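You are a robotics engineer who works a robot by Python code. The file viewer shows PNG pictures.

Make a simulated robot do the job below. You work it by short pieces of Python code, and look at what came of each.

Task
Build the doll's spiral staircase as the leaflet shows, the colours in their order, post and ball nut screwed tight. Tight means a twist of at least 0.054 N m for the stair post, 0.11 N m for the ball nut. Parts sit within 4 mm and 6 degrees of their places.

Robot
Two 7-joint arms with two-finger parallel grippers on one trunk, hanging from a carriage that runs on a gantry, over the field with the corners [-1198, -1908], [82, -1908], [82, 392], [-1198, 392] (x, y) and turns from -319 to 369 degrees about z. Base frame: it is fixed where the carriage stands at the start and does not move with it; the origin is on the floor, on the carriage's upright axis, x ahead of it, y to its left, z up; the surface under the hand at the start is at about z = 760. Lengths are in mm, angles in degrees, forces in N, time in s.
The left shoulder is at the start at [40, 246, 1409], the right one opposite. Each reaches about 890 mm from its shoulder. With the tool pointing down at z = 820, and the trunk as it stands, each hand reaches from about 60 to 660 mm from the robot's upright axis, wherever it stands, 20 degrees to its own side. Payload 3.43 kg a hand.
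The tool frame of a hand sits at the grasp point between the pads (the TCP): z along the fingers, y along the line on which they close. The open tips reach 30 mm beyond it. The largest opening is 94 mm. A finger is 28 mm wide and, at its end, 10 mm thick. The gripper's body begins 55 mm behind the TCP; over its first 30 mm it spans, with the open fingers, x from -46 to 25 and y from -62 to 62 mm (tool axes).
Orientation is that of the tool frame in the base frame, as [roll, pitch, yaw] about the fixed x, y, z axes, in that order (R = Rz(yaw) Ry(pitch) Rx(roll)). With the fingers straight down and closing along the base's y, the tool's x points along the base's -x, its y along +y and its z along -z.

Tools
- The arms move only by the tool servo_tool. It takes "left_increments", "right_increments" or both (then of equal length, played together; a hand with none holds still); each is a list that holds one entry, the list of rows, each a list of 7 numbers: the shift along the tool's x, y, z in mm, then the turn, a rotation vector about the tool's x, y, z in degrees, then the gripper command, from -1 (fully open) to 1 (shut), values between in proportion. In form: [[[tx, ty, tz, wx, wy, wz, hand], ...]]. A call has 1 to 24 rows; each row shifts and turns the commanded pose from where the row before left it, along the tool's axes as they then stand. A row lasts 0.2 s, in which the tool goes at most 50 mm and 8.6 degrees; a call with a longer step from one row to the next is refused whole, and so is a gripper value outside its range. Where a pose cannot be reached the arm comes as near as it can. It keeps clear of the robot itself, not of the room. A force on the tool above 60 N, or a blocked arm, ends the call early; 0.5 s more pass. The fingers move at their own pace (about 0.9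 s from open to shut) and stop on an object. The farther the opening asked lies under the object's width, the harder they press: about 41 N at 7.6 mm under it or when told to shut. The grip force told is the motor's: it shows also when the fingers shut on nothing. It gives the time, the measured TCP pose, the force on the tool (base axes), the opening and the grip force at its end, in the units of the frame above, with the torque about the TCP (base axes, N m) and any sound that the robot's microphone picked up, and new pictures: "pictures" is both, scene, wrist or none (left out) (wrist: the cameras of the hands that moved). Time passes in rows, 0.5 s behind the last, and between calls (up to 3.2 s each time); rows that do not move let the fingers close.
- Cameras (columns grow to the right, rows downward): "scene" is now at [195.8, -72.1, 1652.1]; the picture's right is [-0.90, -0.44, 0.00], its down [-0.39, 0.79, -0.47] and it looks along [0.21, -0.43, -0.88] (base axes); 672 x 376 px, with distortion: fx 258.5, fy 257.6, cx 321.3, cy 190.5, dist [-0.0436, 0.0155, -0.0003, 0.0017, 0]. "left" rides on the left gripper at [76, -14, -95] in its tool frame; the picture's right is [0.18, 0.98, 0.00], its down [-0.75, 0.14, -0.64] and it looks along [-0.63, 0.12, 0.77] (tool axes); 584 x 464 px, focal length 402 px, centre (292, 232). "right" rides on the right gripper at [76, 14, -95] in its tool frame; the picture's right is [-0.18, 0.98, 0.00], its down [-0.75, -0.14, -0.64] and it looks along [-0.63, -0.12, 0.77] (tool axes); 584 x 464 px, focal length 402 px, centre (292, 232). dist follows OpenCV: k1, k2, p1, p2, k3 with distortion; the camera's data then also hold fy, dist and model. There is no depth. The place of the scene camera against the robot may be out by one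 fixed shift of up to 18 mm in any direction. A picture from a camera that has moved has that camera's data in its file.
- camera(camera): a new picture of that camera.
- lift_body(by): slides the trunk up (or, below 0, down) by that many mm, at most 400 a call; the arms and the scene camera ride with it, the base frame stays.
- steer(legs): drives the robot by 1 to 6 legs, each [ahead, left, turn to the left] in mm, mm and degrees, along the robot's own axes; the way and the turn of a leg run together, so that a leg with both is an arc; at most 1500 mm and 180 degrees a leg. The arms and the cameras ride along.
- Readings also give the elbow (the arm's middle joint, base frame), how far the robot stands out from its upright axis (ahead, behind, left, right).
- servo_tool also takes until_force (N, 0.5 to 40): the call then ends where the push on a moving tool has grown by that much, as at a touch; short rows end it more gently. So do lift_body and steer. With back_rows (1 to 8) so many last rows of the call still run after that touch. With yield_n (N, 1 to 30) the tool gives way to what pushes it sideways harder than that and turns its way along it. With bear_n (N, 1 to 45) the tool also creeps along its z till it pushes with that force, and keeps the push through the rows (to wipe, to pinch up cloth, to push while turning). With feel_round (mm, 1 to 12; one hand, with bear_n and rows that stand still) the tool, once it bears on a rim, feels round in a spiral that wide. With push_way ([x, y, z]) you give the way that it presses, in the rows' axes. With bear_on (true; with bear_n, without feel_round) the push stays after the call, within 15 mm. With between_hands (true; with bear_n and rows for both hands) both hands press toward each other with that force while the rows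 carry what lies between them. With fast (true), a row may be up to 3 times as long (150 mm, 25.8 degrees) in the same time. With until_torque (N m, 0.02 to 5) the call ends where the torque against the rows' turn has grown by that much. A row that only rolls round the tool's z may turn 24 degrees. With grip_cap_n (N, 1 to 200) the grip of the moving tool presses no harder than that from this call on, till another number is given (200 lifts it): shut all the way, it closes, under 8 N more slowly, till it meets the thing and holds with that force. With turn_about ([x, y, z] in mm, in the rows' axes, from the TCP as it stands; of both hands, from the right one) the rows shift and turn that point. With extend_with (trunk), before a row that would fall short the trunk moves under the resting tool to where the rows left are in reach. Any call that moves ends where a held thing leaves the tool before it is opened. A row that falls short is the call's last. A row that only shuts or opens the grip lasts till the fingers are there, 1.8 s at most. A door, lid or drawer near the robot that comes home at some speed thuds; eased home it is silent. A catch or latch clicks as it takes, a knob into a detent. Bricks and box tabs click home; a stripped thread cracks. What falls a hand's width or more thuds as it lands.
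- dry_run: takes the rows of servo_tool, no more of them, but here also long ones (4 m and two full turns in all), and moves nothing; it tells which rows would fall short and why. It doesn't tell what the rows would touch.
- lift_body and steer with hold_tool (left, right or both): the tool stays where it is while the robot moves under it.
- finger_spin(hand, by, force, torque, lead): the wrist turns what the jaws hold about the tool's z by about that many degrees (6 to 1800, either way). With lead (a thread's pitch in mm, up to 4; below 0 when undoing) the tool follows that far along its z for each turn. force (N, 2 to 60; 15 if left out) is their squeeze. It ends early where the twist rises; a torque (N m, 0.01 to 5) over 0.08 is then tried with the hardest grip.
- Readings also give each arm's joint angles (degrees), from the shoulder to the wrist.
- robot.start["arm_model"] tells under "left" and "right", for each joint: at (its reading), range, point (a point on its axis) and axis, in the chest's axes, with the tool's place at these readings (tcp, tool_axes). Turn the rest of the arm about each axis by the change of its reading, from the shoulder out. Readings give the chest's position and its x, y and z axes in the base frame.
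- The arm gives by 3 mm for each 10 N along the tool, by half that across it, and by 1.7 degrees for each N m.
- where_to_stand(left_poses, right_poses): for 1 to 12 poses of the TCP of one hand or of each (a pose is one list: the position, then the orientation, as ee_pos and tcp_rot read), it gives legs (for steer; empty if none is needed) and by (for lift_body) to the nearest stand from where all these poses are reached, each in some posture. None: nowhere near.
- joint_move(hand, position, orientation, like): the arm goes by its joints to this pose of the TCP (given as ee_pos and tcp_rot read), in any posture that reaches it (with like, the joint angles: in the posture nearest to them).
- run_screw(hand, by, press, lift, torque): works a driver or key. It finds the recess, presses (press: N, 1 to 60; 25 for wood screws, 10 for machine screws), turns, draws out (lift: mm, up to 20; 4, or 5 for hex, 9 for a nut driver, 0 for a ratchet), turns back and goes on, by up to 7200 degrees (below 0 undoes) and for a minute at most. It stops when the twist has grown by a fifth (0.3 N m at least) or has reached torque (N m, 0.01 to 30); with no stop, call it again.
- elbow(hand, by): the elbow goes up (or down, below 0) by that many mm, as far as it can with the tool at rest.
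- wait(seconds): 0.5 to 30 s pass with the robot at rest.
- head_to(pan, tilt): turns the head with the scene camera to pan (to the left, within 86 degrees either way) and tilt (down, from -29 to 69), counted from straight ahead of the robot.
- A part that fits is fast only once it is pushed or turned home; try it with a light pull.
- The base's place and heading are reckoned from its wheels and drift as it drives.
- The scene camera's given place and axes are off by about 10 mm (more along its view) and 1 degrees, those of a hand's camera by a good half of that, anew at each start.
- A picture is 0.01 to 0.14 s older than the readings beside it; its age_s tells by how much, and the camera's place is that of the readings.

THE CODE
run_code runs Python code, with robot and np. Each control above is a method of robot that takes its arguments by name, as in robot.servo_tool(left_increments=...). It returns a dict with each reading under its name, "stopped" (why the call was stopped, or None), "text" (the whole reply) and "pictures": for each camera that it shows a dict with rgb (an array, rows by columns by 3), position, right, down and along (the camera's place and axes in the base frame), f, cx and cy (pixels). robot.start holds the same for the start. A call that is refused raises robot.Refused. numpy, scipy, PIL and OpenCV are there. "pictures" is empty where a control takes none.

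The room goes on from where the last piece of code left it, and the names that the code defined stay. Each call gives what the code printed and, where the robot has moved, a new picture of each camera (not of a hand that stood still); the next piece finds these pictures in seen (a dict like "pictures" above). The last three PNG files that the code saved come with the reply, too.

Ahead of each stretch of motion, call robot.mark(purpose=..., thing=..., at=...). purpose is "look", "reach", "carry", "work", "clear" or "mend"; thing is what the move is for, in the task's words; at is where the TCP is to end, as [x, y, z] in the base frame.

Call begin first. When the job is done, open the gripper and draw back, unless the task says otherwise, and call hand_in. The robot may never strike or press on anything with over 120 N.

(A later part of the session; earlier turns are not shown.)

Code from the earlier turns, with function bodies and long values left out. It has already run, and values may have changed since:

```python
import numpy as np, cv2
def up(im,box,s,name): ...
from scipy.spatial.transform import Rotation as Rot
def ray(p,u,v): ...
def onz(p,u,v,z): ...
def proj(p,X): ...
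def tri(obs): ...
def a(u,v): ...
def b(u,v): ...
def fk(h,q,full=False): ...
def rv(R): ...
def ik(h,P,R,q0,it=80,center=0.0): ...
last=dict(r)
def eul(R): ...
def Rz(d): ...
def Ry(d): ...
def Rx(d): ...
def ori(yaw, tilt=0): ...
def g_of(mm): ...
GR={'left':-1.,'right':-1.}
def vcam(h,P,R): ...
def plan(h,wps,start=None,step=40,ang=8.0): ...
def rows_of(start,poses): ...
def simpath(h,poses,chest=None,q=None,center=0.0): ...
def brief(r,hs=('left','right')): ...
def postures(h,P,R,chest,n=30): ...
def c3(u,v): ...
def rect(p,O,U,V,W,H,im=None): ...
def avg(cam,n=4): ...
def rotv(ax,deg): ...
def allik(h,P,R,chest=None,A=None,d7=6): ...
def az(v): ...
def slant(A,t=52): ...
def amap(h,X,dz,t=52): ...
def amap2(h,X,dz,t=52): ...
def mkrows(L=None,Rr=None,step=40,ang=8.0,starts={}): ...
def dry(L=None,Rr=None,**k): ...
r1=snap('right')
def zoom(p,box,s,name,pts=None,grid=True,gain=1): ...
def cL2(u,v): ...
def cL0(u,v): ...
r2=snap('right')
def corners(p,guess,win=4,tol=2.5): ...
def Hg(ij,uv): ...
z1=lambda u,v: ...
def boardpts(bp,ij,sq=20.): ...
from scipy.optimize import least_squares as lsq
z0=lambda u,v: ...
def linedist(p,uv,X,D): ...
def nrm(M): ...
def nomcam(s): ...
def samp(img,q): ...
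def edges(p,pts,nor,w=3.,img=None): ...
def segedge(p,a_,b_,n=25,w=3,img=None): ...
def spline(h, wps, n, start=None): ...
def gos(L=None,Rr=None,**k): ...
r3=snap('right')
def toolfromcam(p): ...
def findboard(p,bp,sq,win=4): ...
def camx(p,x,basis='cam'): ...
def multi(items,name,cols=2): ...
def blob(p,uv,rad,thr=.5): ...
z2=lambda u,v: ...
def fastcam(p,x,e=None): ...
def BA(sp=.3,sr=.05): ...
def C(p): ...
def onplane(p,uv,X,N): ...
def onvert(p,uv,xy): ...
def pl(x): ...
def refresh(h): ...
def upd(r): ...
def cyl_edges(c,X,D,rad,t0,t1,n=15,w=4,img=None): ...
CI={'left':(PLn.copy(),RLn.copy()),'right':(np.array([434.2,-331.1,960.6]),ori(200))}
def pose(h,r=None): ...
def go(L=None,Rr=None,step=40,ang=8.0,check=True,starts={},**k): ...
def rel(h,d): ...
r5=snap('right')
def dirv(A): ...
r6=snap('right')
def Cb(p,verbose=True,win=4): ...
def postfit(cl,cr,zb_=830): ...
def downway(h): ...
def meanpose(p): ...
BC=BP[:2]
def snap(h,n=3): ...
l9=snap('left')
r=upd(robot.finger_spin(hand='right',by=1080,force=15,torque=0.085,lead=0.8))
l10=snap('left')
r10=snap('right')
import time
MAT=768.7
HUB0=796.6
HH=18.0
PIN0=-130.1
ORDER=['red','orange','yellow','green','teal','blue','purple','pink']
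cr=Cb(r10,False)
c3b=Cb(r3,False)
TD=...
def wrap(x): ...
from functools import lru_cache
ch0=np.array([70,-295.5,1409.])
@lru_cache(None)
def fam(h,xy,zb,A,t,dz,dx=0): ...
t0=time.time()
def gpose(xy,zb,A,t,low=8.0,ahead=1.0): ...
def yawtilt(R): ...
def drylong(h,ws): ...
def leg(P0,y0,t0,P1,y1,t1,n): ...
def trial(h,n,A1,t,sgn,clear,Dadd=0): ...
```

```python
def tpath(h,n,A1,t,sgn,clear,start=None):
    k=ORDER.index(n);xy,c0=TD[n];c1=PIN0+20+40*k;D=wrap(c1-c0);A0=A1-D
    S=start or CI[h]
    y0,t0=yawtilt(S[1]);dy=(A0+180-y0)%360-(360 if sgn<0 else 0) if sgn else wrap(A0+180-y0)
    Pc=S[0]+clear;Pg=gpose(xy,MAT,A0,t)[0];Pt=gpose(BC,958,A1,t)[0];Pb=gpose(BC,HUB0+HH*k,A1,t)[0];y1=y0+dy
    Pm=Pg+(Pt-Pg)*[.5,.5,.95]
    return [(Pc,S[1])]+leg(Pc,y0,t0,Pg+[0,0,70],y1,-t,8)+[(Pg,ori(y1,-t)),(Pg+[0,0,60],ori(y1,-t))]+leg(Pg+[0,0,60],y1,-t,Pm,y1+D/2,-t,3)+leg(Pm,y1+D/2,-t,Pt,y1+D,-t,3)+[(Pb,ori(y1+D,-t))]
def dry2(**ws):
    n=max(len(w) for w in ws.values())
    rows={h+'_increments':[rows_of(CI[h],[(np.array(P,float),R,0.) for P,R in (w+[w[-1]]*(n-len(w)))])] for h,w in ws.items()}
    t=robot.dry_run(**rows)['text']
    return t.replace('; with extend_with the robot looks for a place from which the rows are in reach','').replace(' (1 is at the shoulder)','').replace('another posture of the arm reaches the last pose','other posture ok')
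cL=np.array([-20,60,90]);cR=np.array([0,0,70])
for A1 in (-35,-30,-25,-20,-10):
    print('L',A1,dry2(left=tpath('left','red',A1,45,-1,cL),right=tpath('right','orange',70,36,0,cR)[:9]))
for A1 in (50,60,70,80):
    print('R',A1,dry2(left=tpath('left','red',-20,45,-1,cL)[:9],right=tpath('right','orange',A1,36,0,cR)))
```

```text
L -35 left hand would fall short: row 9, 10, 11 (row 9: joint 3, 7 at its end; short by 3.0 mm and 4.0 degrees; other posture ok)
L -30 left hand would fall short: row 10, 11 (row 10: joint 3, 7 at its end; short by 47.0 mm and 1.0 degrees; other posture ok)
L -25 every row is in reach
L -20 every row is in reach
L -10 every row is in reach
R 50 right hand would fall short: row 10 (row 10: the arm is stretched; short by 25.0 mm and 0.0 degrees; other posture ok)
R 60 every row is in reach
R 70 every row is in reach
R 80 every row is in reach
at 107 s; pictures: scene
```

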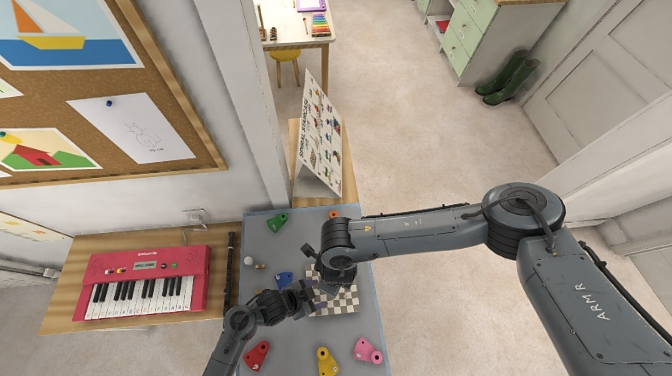

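```python
from scipy.interpolate import PchipInterpolator as PC
def ypath(h,wps,n,start=None,ang=8.):
    # waypoints (P,yaw,tilt,grip); yaw continuous from the present one
    S=start or (CI[h][0],*yawtilt(CI[h][1]),GR[h])
    dR=CI[h][1]@ori(*yawtilt(CI[h][1])).T if start is None else np.eye(3)
    W=np.array([np.r_[w[0],w[1],w[2],w[3]] for w in [S]+list(wps)],float)
    d=np.diff(W,axis=0);d=np.maximum(np.maximum(np.linalg.norm(d[:,:3],axis=1)/30,np.hypot(d[:,3],d[:,4])/ang),.5)
    t=np.r_[0,np.cumsum(d)];tt=np.linspace(0,t[-1],n+1)[1:]
    Ps=PC(t,W[:,:3])(tt);o=[np.interp(tt,t,W[:,i]) for i in (3,4,5)]
    return [(Ps[i],Rot.from_rotvec(rv(dR)*(1-(i+1)/n)).as_matrix()@ori(o[0][i],o[1][i]),float(o[2][i])) for i in range(n)]
TD['red']=((282,-114),138)
yl,tl=yawtilt(CI['left'][1]);yr,tr=yawtilt(CI['right'][1])
Pl=gpose(TD['red'][0],MAT+70,-126,45)[0];Pr=gpose(TD['orange'][0],MAT+70,-28,36)[0]
Lw=ypath('left',[(CI['left'][0]+[-6,16,45],yl,tl,g_of(60)),(CI['left'][0]+[-30,70,90],yl-30,tl-14,g_of(60)),(Pl,-306,-45,g_of(70))],24,ang=12)
Rw=ypath('right',[(CI['right'][0]+[0,0,30],yr,0,g_of(36)),(CI['right'][0]+[0,0,72],yr,0,g_of(50)),(CI['right'][0]+[90,-15,80],yr-30,-8,g_of(60)),(Pr,-208,-36,g_of(70))],24)
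for p,q in zip(Rw[::2],Lw[::2]): print(p[0],p[0]-135*p[1][:,2],p[0]-190*p[1][:,2],'|',q[0])
```

```text
[ 431.82 -330.1   946.48] [ 430.95 -330.44 1081.47] [ 430.6  -330.58 1136.47] | [ 407.34 -265.2   846.72]
[ 431.82 -330.1   986.16] [ 431.4  -329.83 1121.15] [ 431.24 -329.72 1176.15] | [ 394.71 -233.72  889.36]
[ 434.81 -330.62 1003.11] [ 432.94 -332.36 1138.09] [ 432.18 -333.07 1193.08] | [ 378.2  -200.31  908.3 ]
[ 458.68 -334.75 1006.61] [ 452.49 -340.17 1141.36] [ 449.96 -342.38 1196.26] | [ 365.6  -182.62  908.24]
[ 493.7  -340.65 1008.51] [ 482.1  -348.33 1142.79] [ 477.38 -351.46 1197.5 ] | [ 353.36 -166.38  907.95]
[ 524.51 -345.5  1008.97] [ 506.41 -354.   1142.48] [ 499.04 -357.47 1196.87] | [ 341.63 -151.73  907.23]
[ 549.67 -349.16 1004.6 ] [ 521.2  -358.   1136.27] [ 509.6  -361.6  1189.91] | [ 330.57 -138.79  905.85]
[ 574.38 -352.67  993.52] [ 535.43 -358.93 1122.63] [ 519.56 -361.48 1175.22] | [ 320.37 -127.69  903.63]
[ 598.57 -355.98  976.42] [ 549.71 -356.78 1102.26] [ 529.8  -357.1  1153.53] | [ 311.17 -118.56  900.36]
[ 622.18 -359.07  953.99] [ 564.64 -351.69 1075.89] [ 541.2  -348.68 1125.55] | [ 303.15 -111.52  895.83]
[ 645.13 -361.88  926.91] [ 580.76 -343.94 1044.21] [ 554.53 -336.63 1092.  ] | [ 296.47 -106.71  889.84]
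[ 667.37 -364.37  895.87] [ 598.53 -333.93 1007.93] [ 570.48 -321.53 1053.59] | [ 291.29 -104.24  882.19]
at 107 s; pictures: none, as the robot has not moved
```

```python
def gof(L=None,Rr=None,**k): return go(L,Rr,step=149,ang=25,fast=True,**k)
robot.mark(purpose="reach",thing="red tread",at=Pl.round(1).tolist())
r=gof(Lw,Rw)
l11=snap('left');r11=snap('right')
```

```text
t 112.9 stopped: None chest [69.1, -295.2, 1410.4]
  left [286.9, -104.2, 873.1] [179.9, -44.8, -125.4] F [-1.1, 0.1, -0.2] T [-0.02, 0.02, -0.02] gap 70.0 gf 0.1 q [66.2, 51.2, -127.7, 103.1, -30.0, 18.9, -172.0] elb [309.9, 198.9, 1301.9]
  right [677.3, -365.0, 878.9] [-180.0, -36.1, -28.2] F [0.0, -0.4, 0.1] T [0.01, 0.01, -0.05] gap 70.7 gf 0.1 q [64.8, -0.8, -109.8, 47.0, -50.7, -41.4, -14.3] elb [412.8, -506.1, 1256.0]
  >> left joints allow a turn about the tool's z of: [0.0, -360.0]
  >> right joints allow a turn about the tool's z of: [310.0, -180.0]
  true left [ 286.91 -104.22  873.89] err [-2.41 -0.3  -3.78] [0.2  0.04 0.61]
  true right [ 679.03 -365.56  878.37] err [ 0.83 -0.07 -0.71] [-0.03 -0.18 -0.21]
at 113 s; pictures: scene, right, left
```

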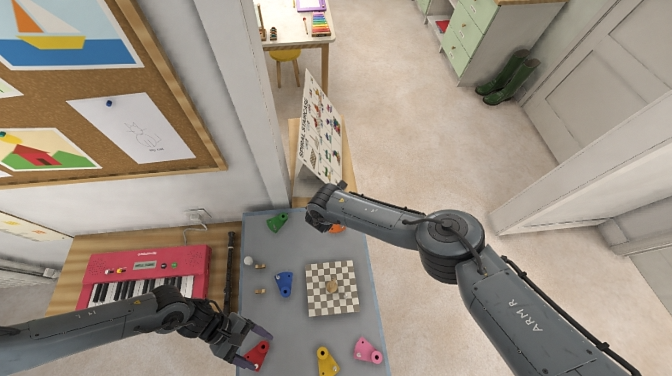

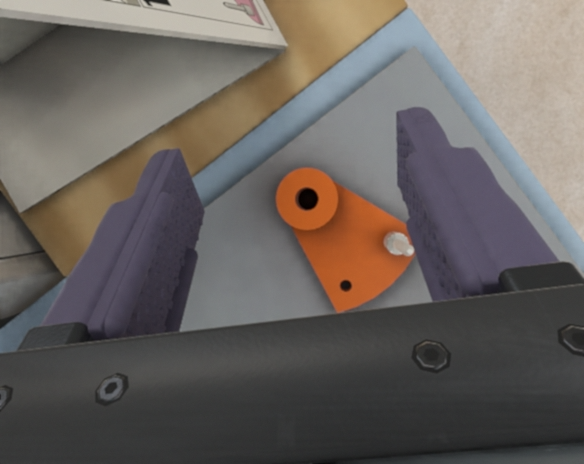

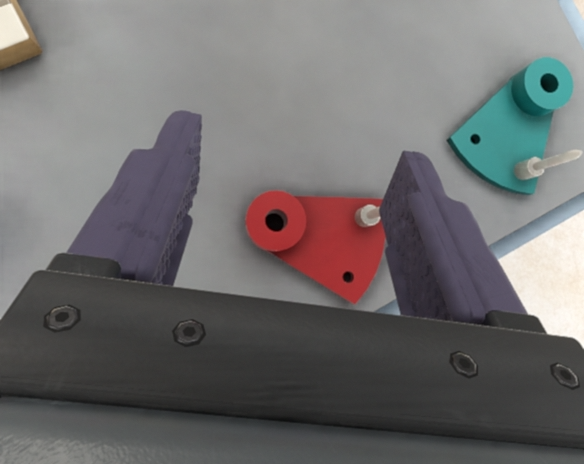

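```python
CI['left']=meanpose(l11);CI['right']=((CI['right'][0]+meanpose(r11)[0])/2,CI['right'][1])
def circfit(c,xy,z,rad,w=3,n=72,arc=(0,360),it=3,ret=False):
    x=np.r_[xy[:2],rad]
    for i in range(it):
        a_=np.radians(np.linspace(*arc,n,endpoint=False));U=np.c_[np.cos(a_),np.sin(a_),0*a_]
        p0=proj(c,np.r_[x[:2],z]+x[2]*U);T=proj(c,np.r_[x[:2],z]+x[2]*U@Rz(.5).T)-p0;T/=np.linalg.norm(T,axis=1)[:,None]
        e,g=edges(c,p0,np.c_[-T[:,1],T[:,0]],w if i==0 else 2);e=e[g>5]
        X=np.array([onz(c,*uv,z)[:2] for uv in e])
        s=lsq(lambda x:np.linalg.norm(X-x[:2],axis=1)-x[2],x,loss='cauchy',f_scale=.12);x=s.x
    return (x,e) if ret else x
cl=C(l11);cr=C(r11)
for n,c,hub,hole in (('red',cl,(276,220),(348,277)),('orange',cr,(307,199),(345.5,286)),('teal',cl,(549,83),(475,139))):
    o=circfit(c,onz(c,*hub,MAT+18),MAT+18,16.5,w=4);i_=circfit(c,o,MAT+18,6.5);ho=circfit(c,onz(c,*hole,MAT+6),MAT+6,3.2)
    print(n,o,i_,ho,np.linalg.norm(ho[:2]-o[:2]),az(ho-o))
za=zoom(l11,(235,170,405,320),6,'a.png');zb=zoom(r11,(260,155,430,325),6,'b.png');zc=zoom(l11,(434,45,584,205),6,'c.png')
```

```text
red [ 282.71 -110.54   15.94] [ 282.56 -110.66    5.89] [259.6  -64.27   3.11] 51.71760027282837 116.53561101570935
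orange [ 684.57 -367.86   16.13] [ 684.61 -367.83    5.83] [ 633.82 -356.34    3.05] 52.037730493400524 167.21038102793497
teal [  99.69 -109.83   15.91] [  99.45 -109.84    5.83] [ 150.46 -100.45    3.05] 51.63027329479048 10.46547691479317
at 113 s; pictures: a.png, b.png, c.png
```

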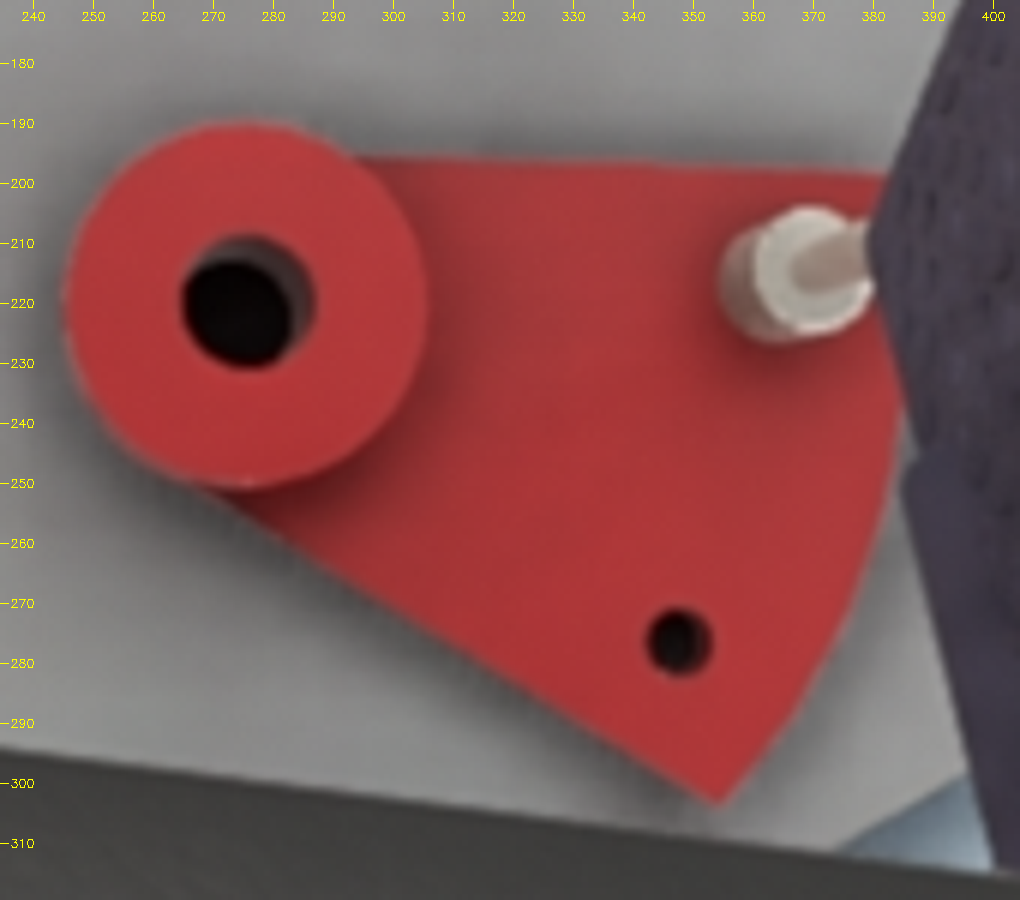

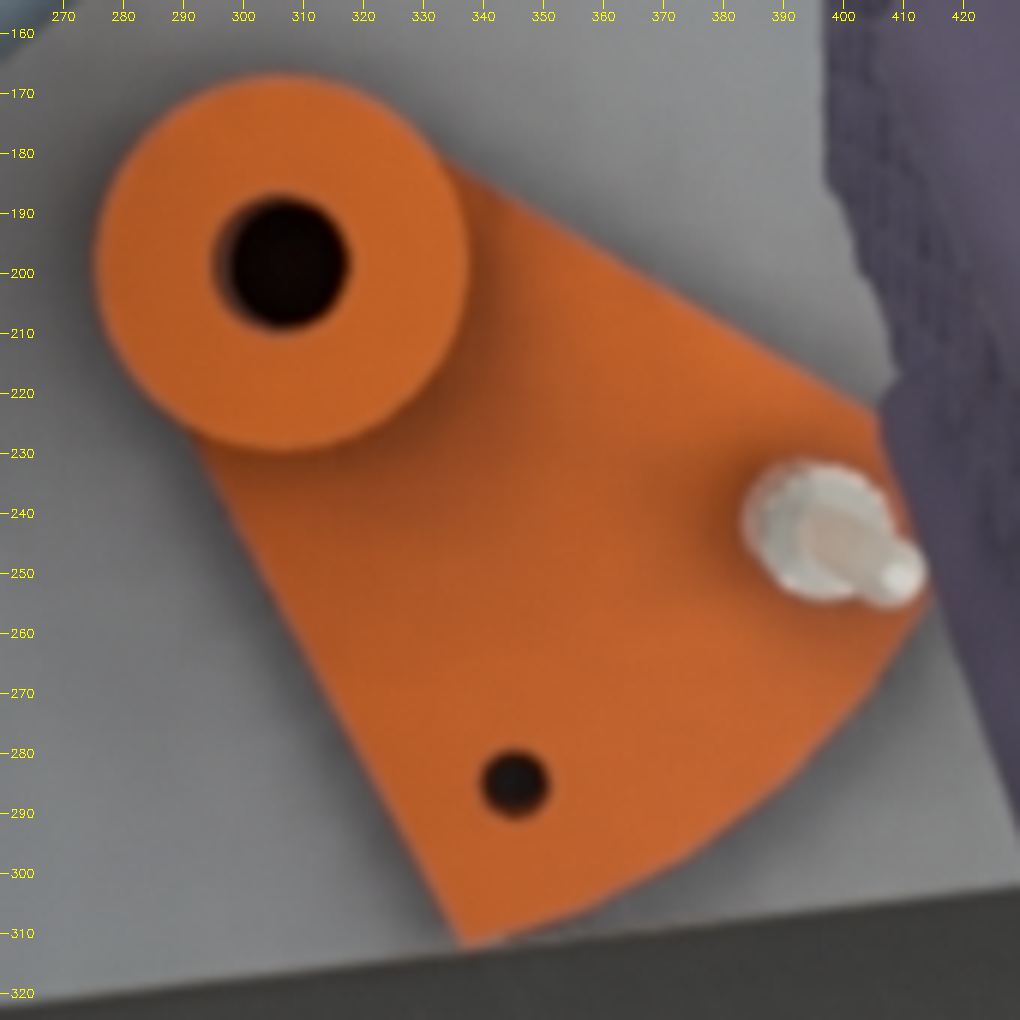

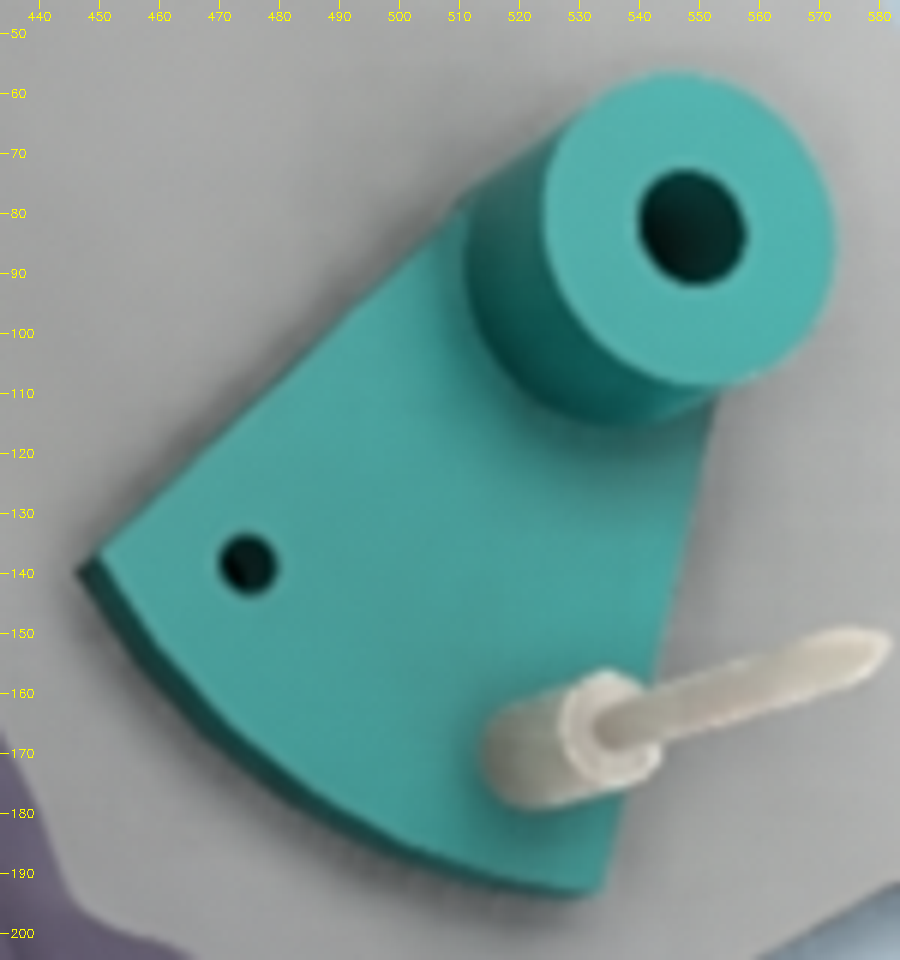

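```python
P_=onz(cl,*zc(100,555),MAT+5.5);print('corner',P_,onvert(cl,zc(76,573),P_[:2]))
def loc(X,o,A): v=Rz(-A-20)@(X-np.r_[o[:2],MAT]);return v,np.hypot(*v[:2]),az(v)
ot=[99.69,-109.83];oo=[684.57,-367.86];orr=[282.71,-110.54]
for uv in ((100,555),(603,891),(420,250),(700,460),(330,795)): print('teal',loc(onz(cl,*zc(*uv),MAT+5.5),ot,10.47))
for uv in ((466,949),(210,470),(470,176),(850,398),(740,818)): print('or',loc(onz(cr,*zb(*uv),MAT+5.5),oo,167.21))
for uv in ((717,806),(250,513),(400,157),(860,174),(860,570)): print('red',loc(onz(cl,*za(*uv),MAT+5.5),orr,116.54))
B_=np.array(ot)+51.7*dirv(50.47)[:2]
print('pin',onvert(cl,zc(884,644),B_),'collar',onvert(cl,zc(611,727),B_),'collarbase',onvert(cl,zc(528,757),B_),B_)
print(circfit(cl,onz(cl,*za(812,270),MAT+17),MAT+17,5.3))
TM=dict(Ro=16,Ri=5.9,H=18.,T=5.5,rh=3.1,d=52,Ra=64.3,ha=28,y0=14.6)
def model():
    m=TM;P=[];T=[];K=[]
    def circ(c,z,r,a0,a1,n,k):
        for a_ in np.linspace(a0,a1,n,endpoint=(a1-a0<360)): P.append(np.r_[c[:2],z]+r*dirv(a_));T.append(dirv(a_+90));K.append(k)
    circ([0,0],m['H'],m['Ro'],0,360,60,0);circ([0,0],m['H'],m['Ri'],0,360,36,1);circ(m['d']*dirv(-20),m['T'],m['rh'],0,360,24,2);circ([0,0],m['T'],m['Ra'],-26,26,30,3)
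    for s in (1,-1):
        a_=np.array([4,s*m['y0'],m['T']]);b_=m['Ra']*dirv(s*m['ha'])+[0,0,m['T']]
        for t in np.linspace(.15,.96,22): P.append(a_+(b_-a_)*t);T.append((b_-a_)/np.linalg.norm(b_-a_));K.append(4)
    return np.array(P),np.array(T),np.array(K)
```

```text
corner [ 164.03 -108.11  774.2 ] [ 164.01 -107.78  769.12]
teal (array([ 56.33, -31.14,   5.5 ]), np.float64(64.36375932607653), -28.935815492804693)
teal (array([56.01, 31.64,  5.5 ]), np.float64(64.32805121706555), 29.46203666964962)
teal (array([  8.71, -18.19,   5.5 ]), np.float64(20.170812903827265), -64.42673176102488)
teal (array([10.2 , 18.83,  5.5 ]), np.float64(21.412405148395543), 61.545264271489856)
teal (array([63.89,  1.67,  5.5 ]), np.float64(63.914079779932926), 1.4984674112406253)
or (array([ 57.23, -31.76,   5.5 ]), np.float64(65.44558555267002), -29.026493237882654)
or (array([  8.65, -18.26,   5.5 ]), np.float64(20.205988476238012), -64.6689466844496)
or (array([ 5.59, 17.45,  5.5 ]), np.float64(18.32492275499224), 72.22723921315692)
or (array([43.64, 28.23,  5.5 ]), np.float64(51.9735204871655), 32.90128560950788)
or (array([65.1 , -4.96,  5.5 ]), np.float64(65.28673224334747), -4.358751790914258)
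red (array([ 56.23, -31.51,   5.5 ]), np.float64(64.45565839274138), -29.26410026779446)
red (array([  6.28, -17.15,   5.5 ]), np.float64(18.26052568268153), -69.88516863305928)
red (array([10.71, 19.01,  5.5 ]), np.float64(21.81626227078957), 60.59929505475852)
red (array([54.2 , 30.57,  5.5 ]), np.float64(62.226963318078084), 29.426838242171947)
red (array([63.98, -6.33,  5.5 ]), np.float64(64.29241389496332), -5.6536077129338045)
pin [132.64 -69.69 817.71] collar [132.56 -70.15 786.26] collarbase [132.61 -69.86 774.48] [132.6  -69.95]
[234.95 -89.87   5.75]
at 113 s; pictures: none, as the robot has not moved
```

```python
TM.update(Ro=16,Ri=6.05,H=17.6,T=5.0,rh=3.2,d=52,Ra=65,ha=29.2,y0=17.1);HH=17.6
def fingermask(c,gap,pad=1.0):
    m=np.zeros((464,584),np.uint8)
    for s in (1,-1):
        for (x0,y0,y1,z0_,z1_) in ((14,0.5,12,4,30),(15,-1.5,17,-60,8)):
            B=np.array([[sx*(x0+pad),s*(gap/2+y),z] for sx in(1,-1) for y in (y0-pad,y1+pad) for z in (z0_,z1_+pad)])
            cv2.fillConvexPoly(m,cv2.convexHull(proj(c,B@c['TR'].T+c['TP']).round().astype(np.int32)),1)
    q=proj(c,np.array([[25,-70,-55],[25,70,-55],[25,70,-80],[25,-70,-80]])@c['TR'].T+c['TP'])
    cv2.fillConvexPoly(m,q.round().astype(np.int32),1);m[360:]=1
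    return m
def tR(x): return Rot.from_rotvec(np.radians([x[4],x[5],0])).as_matrix()@Rz(x[3])
def tfit(cs,x0,sd=(20,20,1.5,20,.1,.1),name=None,skip=(),ws=(7,4,2,2),box=None,zs=4):
    if isinstance(cs,tuple): cs=[cs]
    P,T,K=model();k=~np.isin(K,skip);P,T,K=P[k],T[k],K[k];x0=np.array(x0,float);x=x0.copy()
    ms=[fingermask(c,g) for c,g in cs]
    for w in ws:
        obs=[]
        for (c,g),m in zip(cs,ms):
            p0=proj(c,P@tR(x).T+x[:3]);t=proj(c,(P+.1*T)@tR(x).T+x[:3])-p0;t/=np.linalg.norm(t,axis=1)[:,None];N=np.c_[-t[:,1],t[:,0]]
            e,gg=edges(c,p0,N,w);ii=np.clip(p0.round().astype(int),0,[583,463]);ok=(gg>7)&(m[ii[:,1],ii[:,0]]==0)
            obs.append((c,P[ok],e[ok],N[ok]))
        f=lambda x:np.concatenate([((proj(c,Pm@tR(x).T+x[:3])-e)*N).sum(1) for c,Pm,e,N in obs])
        sc=.35 if w<=2 else w/4
        rob=lambda v:np.sign(v)*np.sqrt(np.log1p((v/sc)**2))*.5
        x=lsq(lambda x:np.r_[rob(f(x)),(x-x0)/np.array(sd)],x).x
    res=f(x);print('tread',x,'inl',int((abs(res)<.7).sum()),'/',len(res),'med',round(float(np.median(abs(res))),2))
    if name:
        c=cs[0][0];p0=proj(c,P@tR(x).T+x[:3]);lo=np.clip(p0.min(0)-25,0,None).astype(int);hi=np.minimum(p0.max(0)+25,[584,464]).astype(int)
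        zoom(c,box or (*lo,*hi),zs,name,p0)
    return x
xr=tfit((cl,70),[282.7,-110.5,MAT,136.5,0,0],sd=(20,20,5,20,.1,.1),name='a.png')
xo=tfit((cr,70),[684.6,-367.9,MAT,187.2,0,0],sd=(20,20,5,20,.1,.1),name='b.png')
xt=tfit((cl,70),[99.7,-109.8,MAT,30.5,0,0],sd=(20,20,5,20,.1,.1),name='c.png')
```

```text
tread [ 282.55 -110.63  768.08  136.42   -0.01   -0.01] inl 166 / 177 med 0.16
tread [ 684.57 -367.88  770.04  187.16    0.01   -0.02] inl 163 / 173 med 0.16
tread [  97.88 -109.91  767.36   30.56    0.01    0.  ] inl 186 / 190 med 0.14
at 113 s; pictures: a.png, b.png, c.png
```

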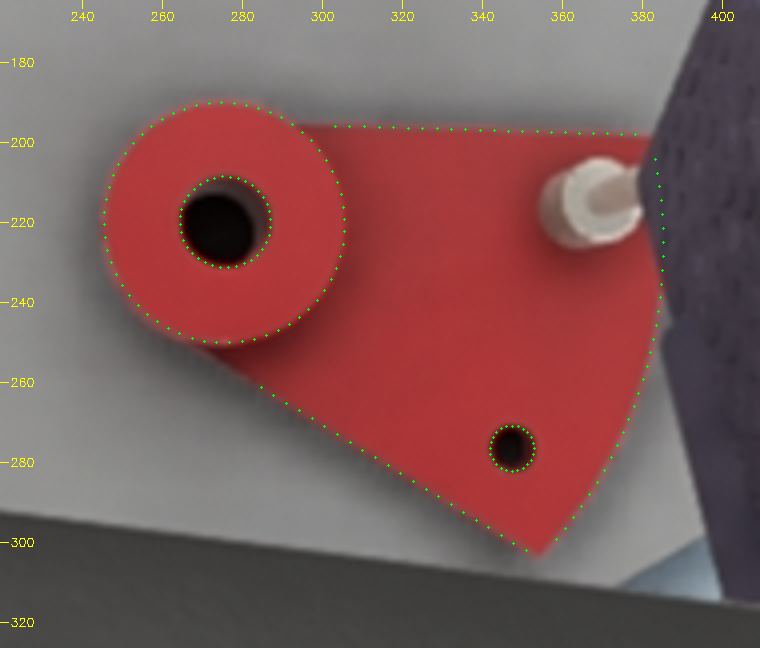

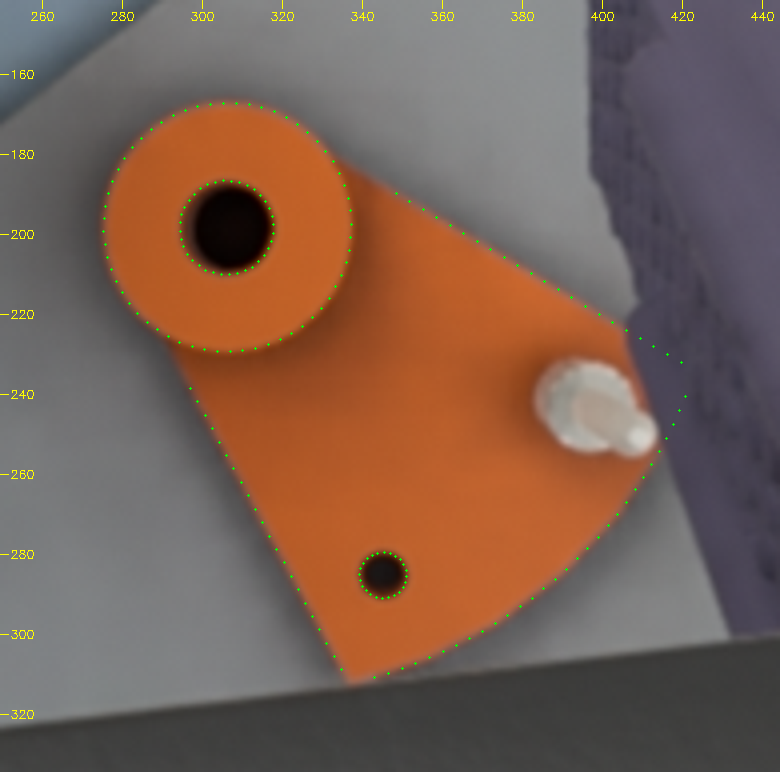

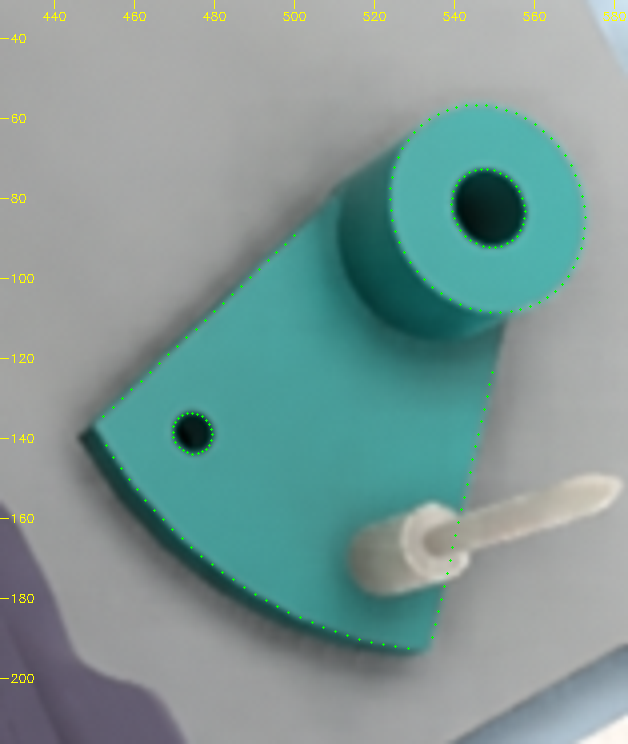

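```python
Pg,Rg=gpose(xr[:2],768.3,-125,45,low=8.0,ahead=1.0)
robot.mark(purpose="reach",thing="red tread",at=Pg.round(1).tolist())
r=go(L=[(Pg+[0,0,45],Rg,g_of(48),3),(Pg+[0,0,10],Rg,g_of(44),2),(Pg,Rg,g_of(44),2)])
l12=snap('left');cl=C(l12)
x=tfit((cl,44),xr,sd=(3,3,2,1,.1,.1),name='a.png')
def inhand(c,x): 
    print(' corner rel. hub (along,right,up)',Rz(-az(c['TR'][:,2]))@(c['TP']+c['TR']@[-13.8,0,30]-x[:3])*[1,-1,1]);return c['TR'].T@(x[:3]-c['TP']),c['TR'].T@tR(x)
inhand(cl,x)
```

```text
t 114.8 stopped: None chest [70.8, -295.7, 1410.0]
  left [290.7, -101.3, 805.8] [179.7, -45.1, -125.6] F [0.3, 0.1, 0.4] T [-0.03, 0.01, -0.02] gap 42.8 gf 0.0 q [60.2, 42.3, -131.6, 88.7, -21.7, 24.4, -172.8] elb [329.7, 163.1, 1261.2]
  >> left joints allow a turn about the tool's z of: [0.0, -360.0]
  true left [ 291.78 -101.67  806.54] err [ 2.09 -1.25 -0.73] [-0.04  0.15 -0.58]
tread [ 282.97 -110.4   768.68  136.23   -0.02   -0.02] inl 113 / 119 med 0.14
 corner rel. hub (along,right,up) [-0.55 -1.42  6.54]
at 115 s; pictures: scene, left, a.png
```

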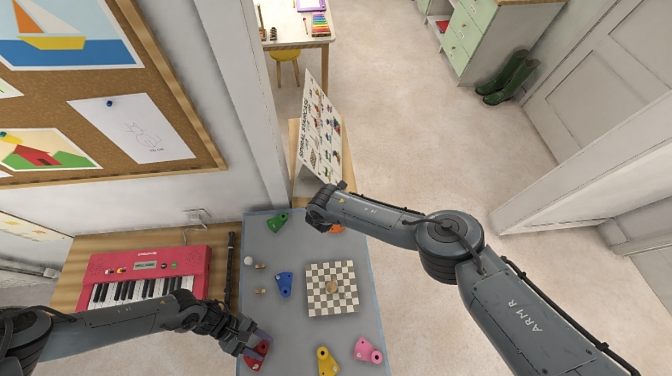

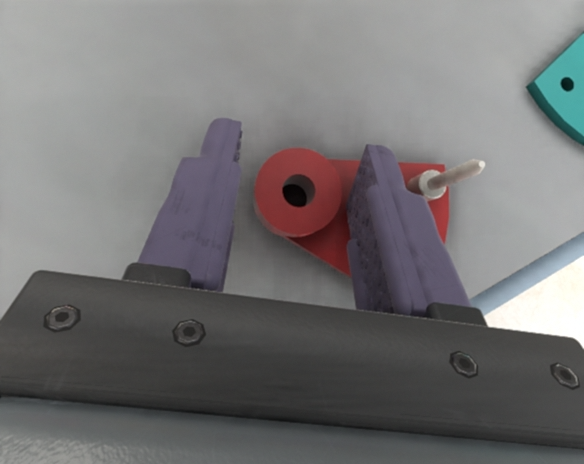

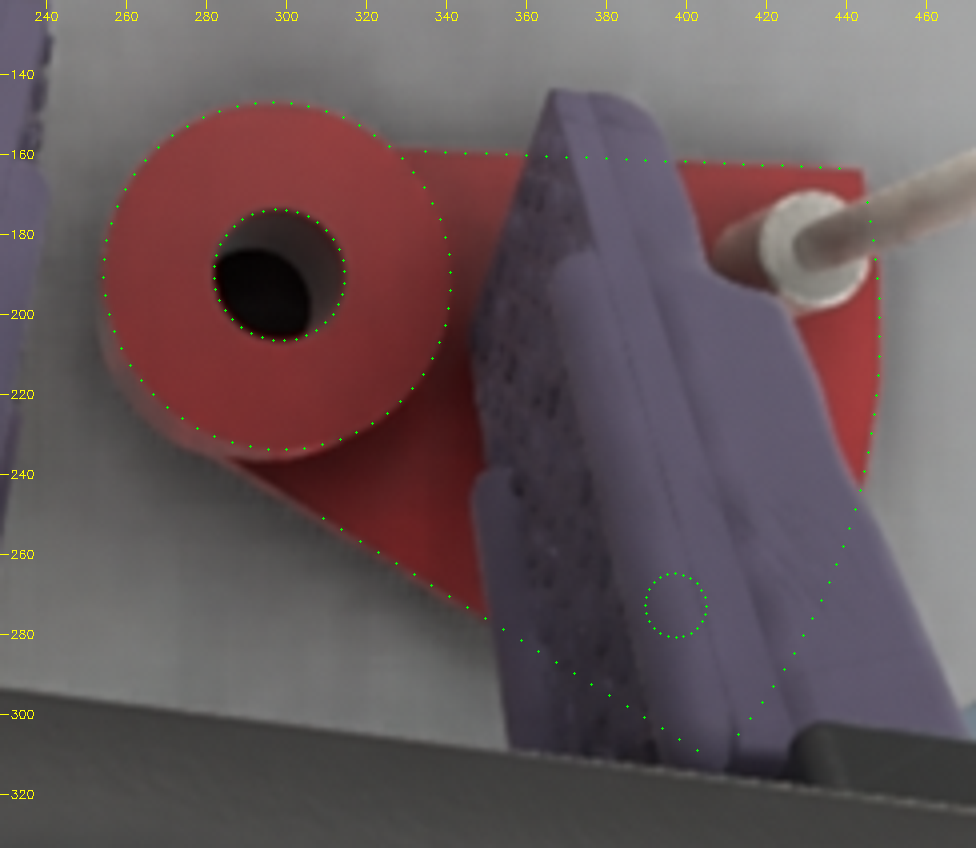

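```python
r=go(L=[(rel('left',1.0*dirv(-125-90)+[0,0,.5]),None,g_of(38),1),(None,None,1.0,1)],check=False)
l13=snap('left');cl=C(l13)
x13=tfit((cl,last['left_finger_gap']),x,sd=(3,3,1,3,.5,.5),name='a.png')
IH=inhand(cl,x13)
```

```text
t 116.0 stopped: None chest [70.7, -295.7, 1410.0]
  left [289.9, -99.2, 806.1] [179.6, -45.1, -125.4] F [0.6, 0.0, 0.4] T [0.0, -0.01, 0.03] gap 30.6 gf 41.1 q [60.4, 42.6, -131.7, 89.0, -21.8, 24.3, -172.9] elb [326.8, 164.1, 1259.6]
  >> left joints allow a turn about the tool's z of: [0.0, -360.0]
  true left [ 289.12 -101.54  807.19] err [ 0.25 -1.69 -0.58] [ 0.06  0.32 -0.61]
tread [ 282.19 -110.21  768.3   136.27    0.09    0.13] inl 90 / 95 med 0.11
 corner rel. hub (along,right,up) [-0.75 -0.05  7.4 ]
at 116 s; pictures: scene, left, a.png
```

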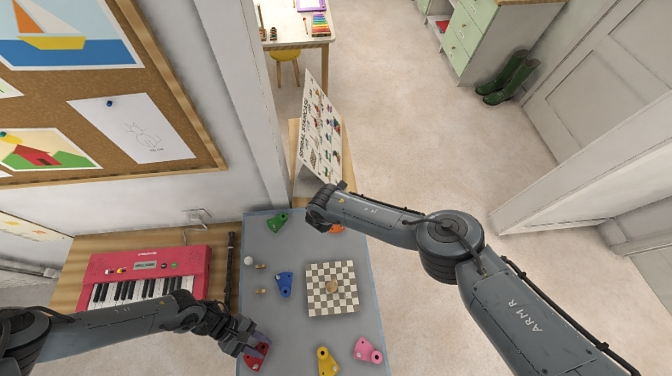

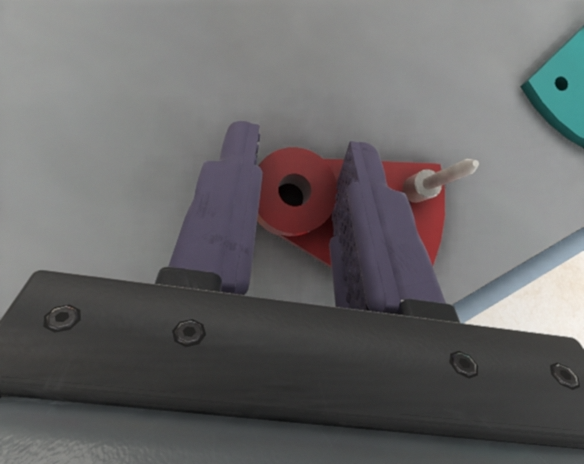

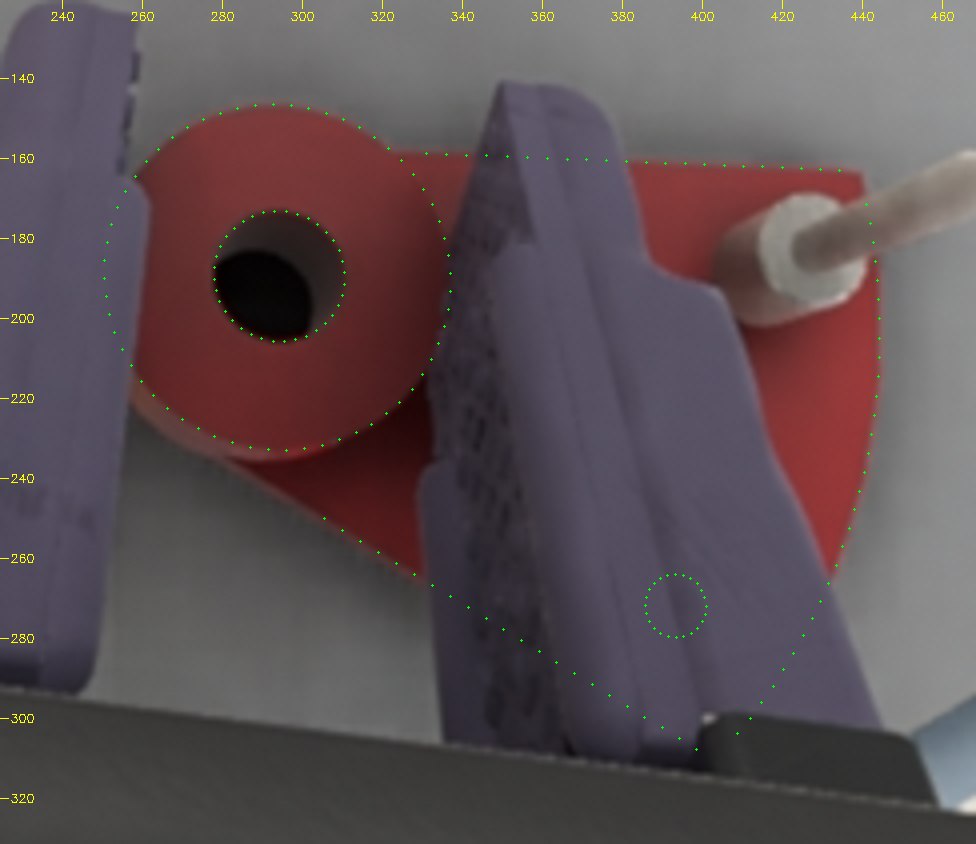

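```python
cr=Cb(r10,False);print('stud top',onvert(cr,(297,272.5),BC))
PIN=tri([(Cb(r3,False),170+868.5/5-.5,40+555.5/5-.5),(Cb(r2,False),*z2(904,864)),(Cb(r6,False),220+759.5/6-.5,805.5/6-.5)]);print(PIN,az(PIN[0][:2]-BC),np.linalg.norm(PIN[0][:2]-BC))
PIN0=az(PIN[0][:2]-BC)
def toolfor(IH,X,yaw):
    R=Rz(yaw)@IH[1].T;return np.array(X,float)-R@IH[0],R
def carry(h,IH,x,yaw1,z=957.5,n=None,lift=55):
    P1,R1=toolfor(IH,(*BC,z),yaw1);P0,R0_=CI[h];y0,t0=yawtilt(R0_);D=wrap(yawtilt(R1)[0]-y0);t1=yawtilt(R1)[1]
    dist=np.linalg.norm((P1-P0)[:2]);s=max(.15,1-88/dist)
    Pm=P0+(P1-P0)*s;Pm[2]=P1[2]+3
    n=n or int(np.ceil(max(abs(D)/8+4,(lift+dist+100)/30)))
    W=ypath(h,[(P0+[0,0,lift],y0+D*.04,t0,1),(Pm,y0+D*.75,t1,1),(P1,y0+D,t1,1)],n)
    W[-1]=(P1,R1,1.);return W
IH=(IH[0],cl['TR'].T@Rz(x13[3]))
W=carry('left',IH,x13,PIN0+20)
robot.mark(purpose="carry",thing="red tread",at=W[-1][0].round(1).tolist())
r=gos(W)
l14=snap('left');cl=Cb(l14)
def xof(c,IH):
    X=c['TP']+c['TR']@IH[0];R=c['TR']@IH[1];yaw=az(R[:,0]);w=np.degrees(rv(R@Rz(-yaw)));return np.r_[X,yaw,w[:2]]
print(xof(cl,IH))
x14=tfit((cl,30.6),xof(cl,IH),sd=(2,2,1,2,2,2),name='a.png')
```

```text
stud top [ 431.64 -330.62  952.14]
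(array([ 398.73, -370.28,  827.88]), [0.9, 0.6, 0.3]) -129.99274508308244 51.5258678030482
t 120.3 stopped: None chest [69.9, -296.1, 1409.8]
  left [419.8, -328.4, 995.9] [179.4, -44.9, -11.8] F [-0.1, 0.5, 0.4] T [-0.02, -0.01, -0.01] gap 30.6 gf 40.4 q [56.1, 12.8, -125.0, 113.7, 66.0, -87.2, -130.7] elb [376.1, 2.6, 1203.0]
  >> left joints allow a turn about the tool's z of: [160.0, -310.0]
  true left [ 419.64 -328.42  995.48] err [-0.25 -0.36 -0.36] [-0.12  0.22 -0.22]
left 4 corners; pose corr [-0.82 -0.56  0.5  -0.02  0.03 -0.  ] rms 0.13
[ 430.68 -331.85  957.8  -110.26   -0.13    0.26]
tread [ 430.67 -331.61  956.17 -112.15    1.13    0.77] inl 69 / 90 med 0.3
at 120 s; pictures: scene, left, a.png
```

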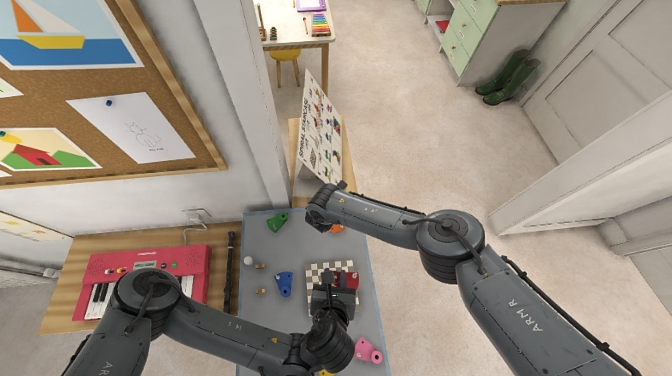

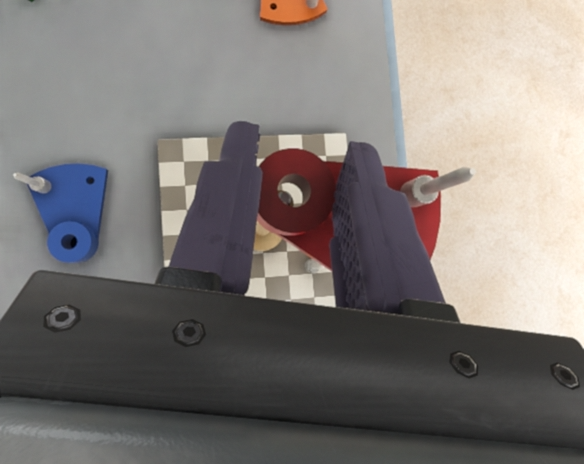

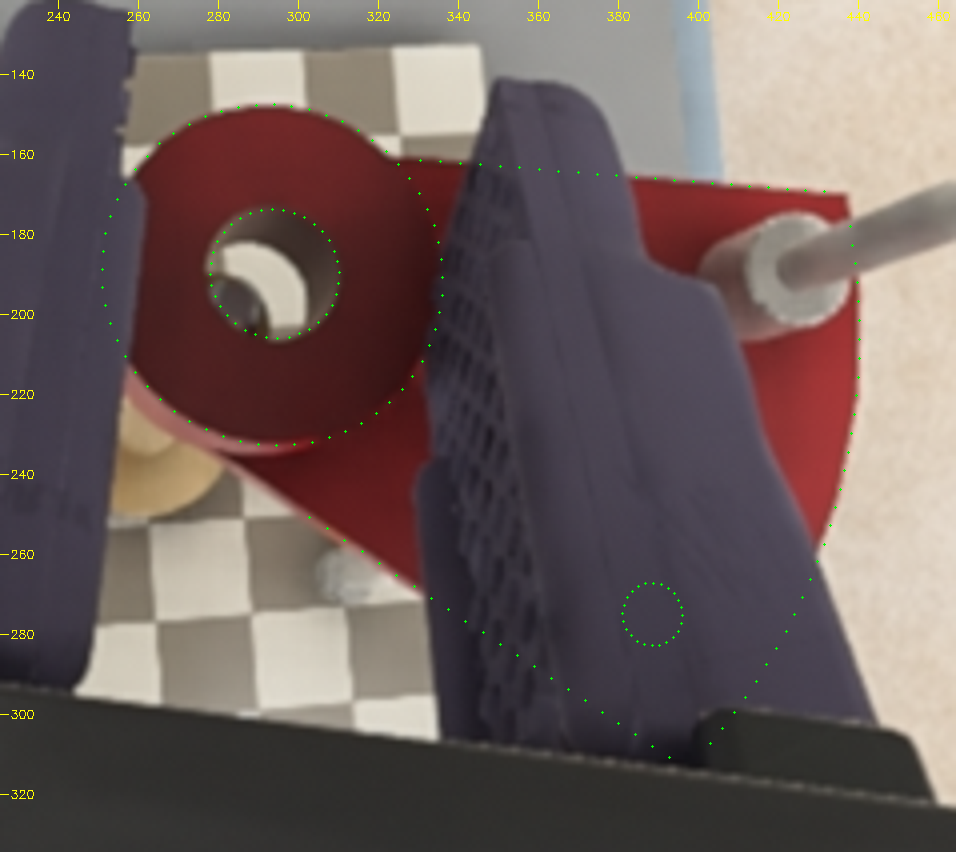

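```python
l15=snap('left',5)
ma=multi([(l13,(245,135,495,215),5,None,True,1.3),(l14,(245,135,495,215),5,None,True,1.15),(l15,(245,135,495,215),5,None,True,1.15)],'a.png',cols=1)
zb=zoom(l15,(250,140,345,240),10,'b.png',gain=2)
```

```text
at 120 s; pictures: a.png, b.png
```

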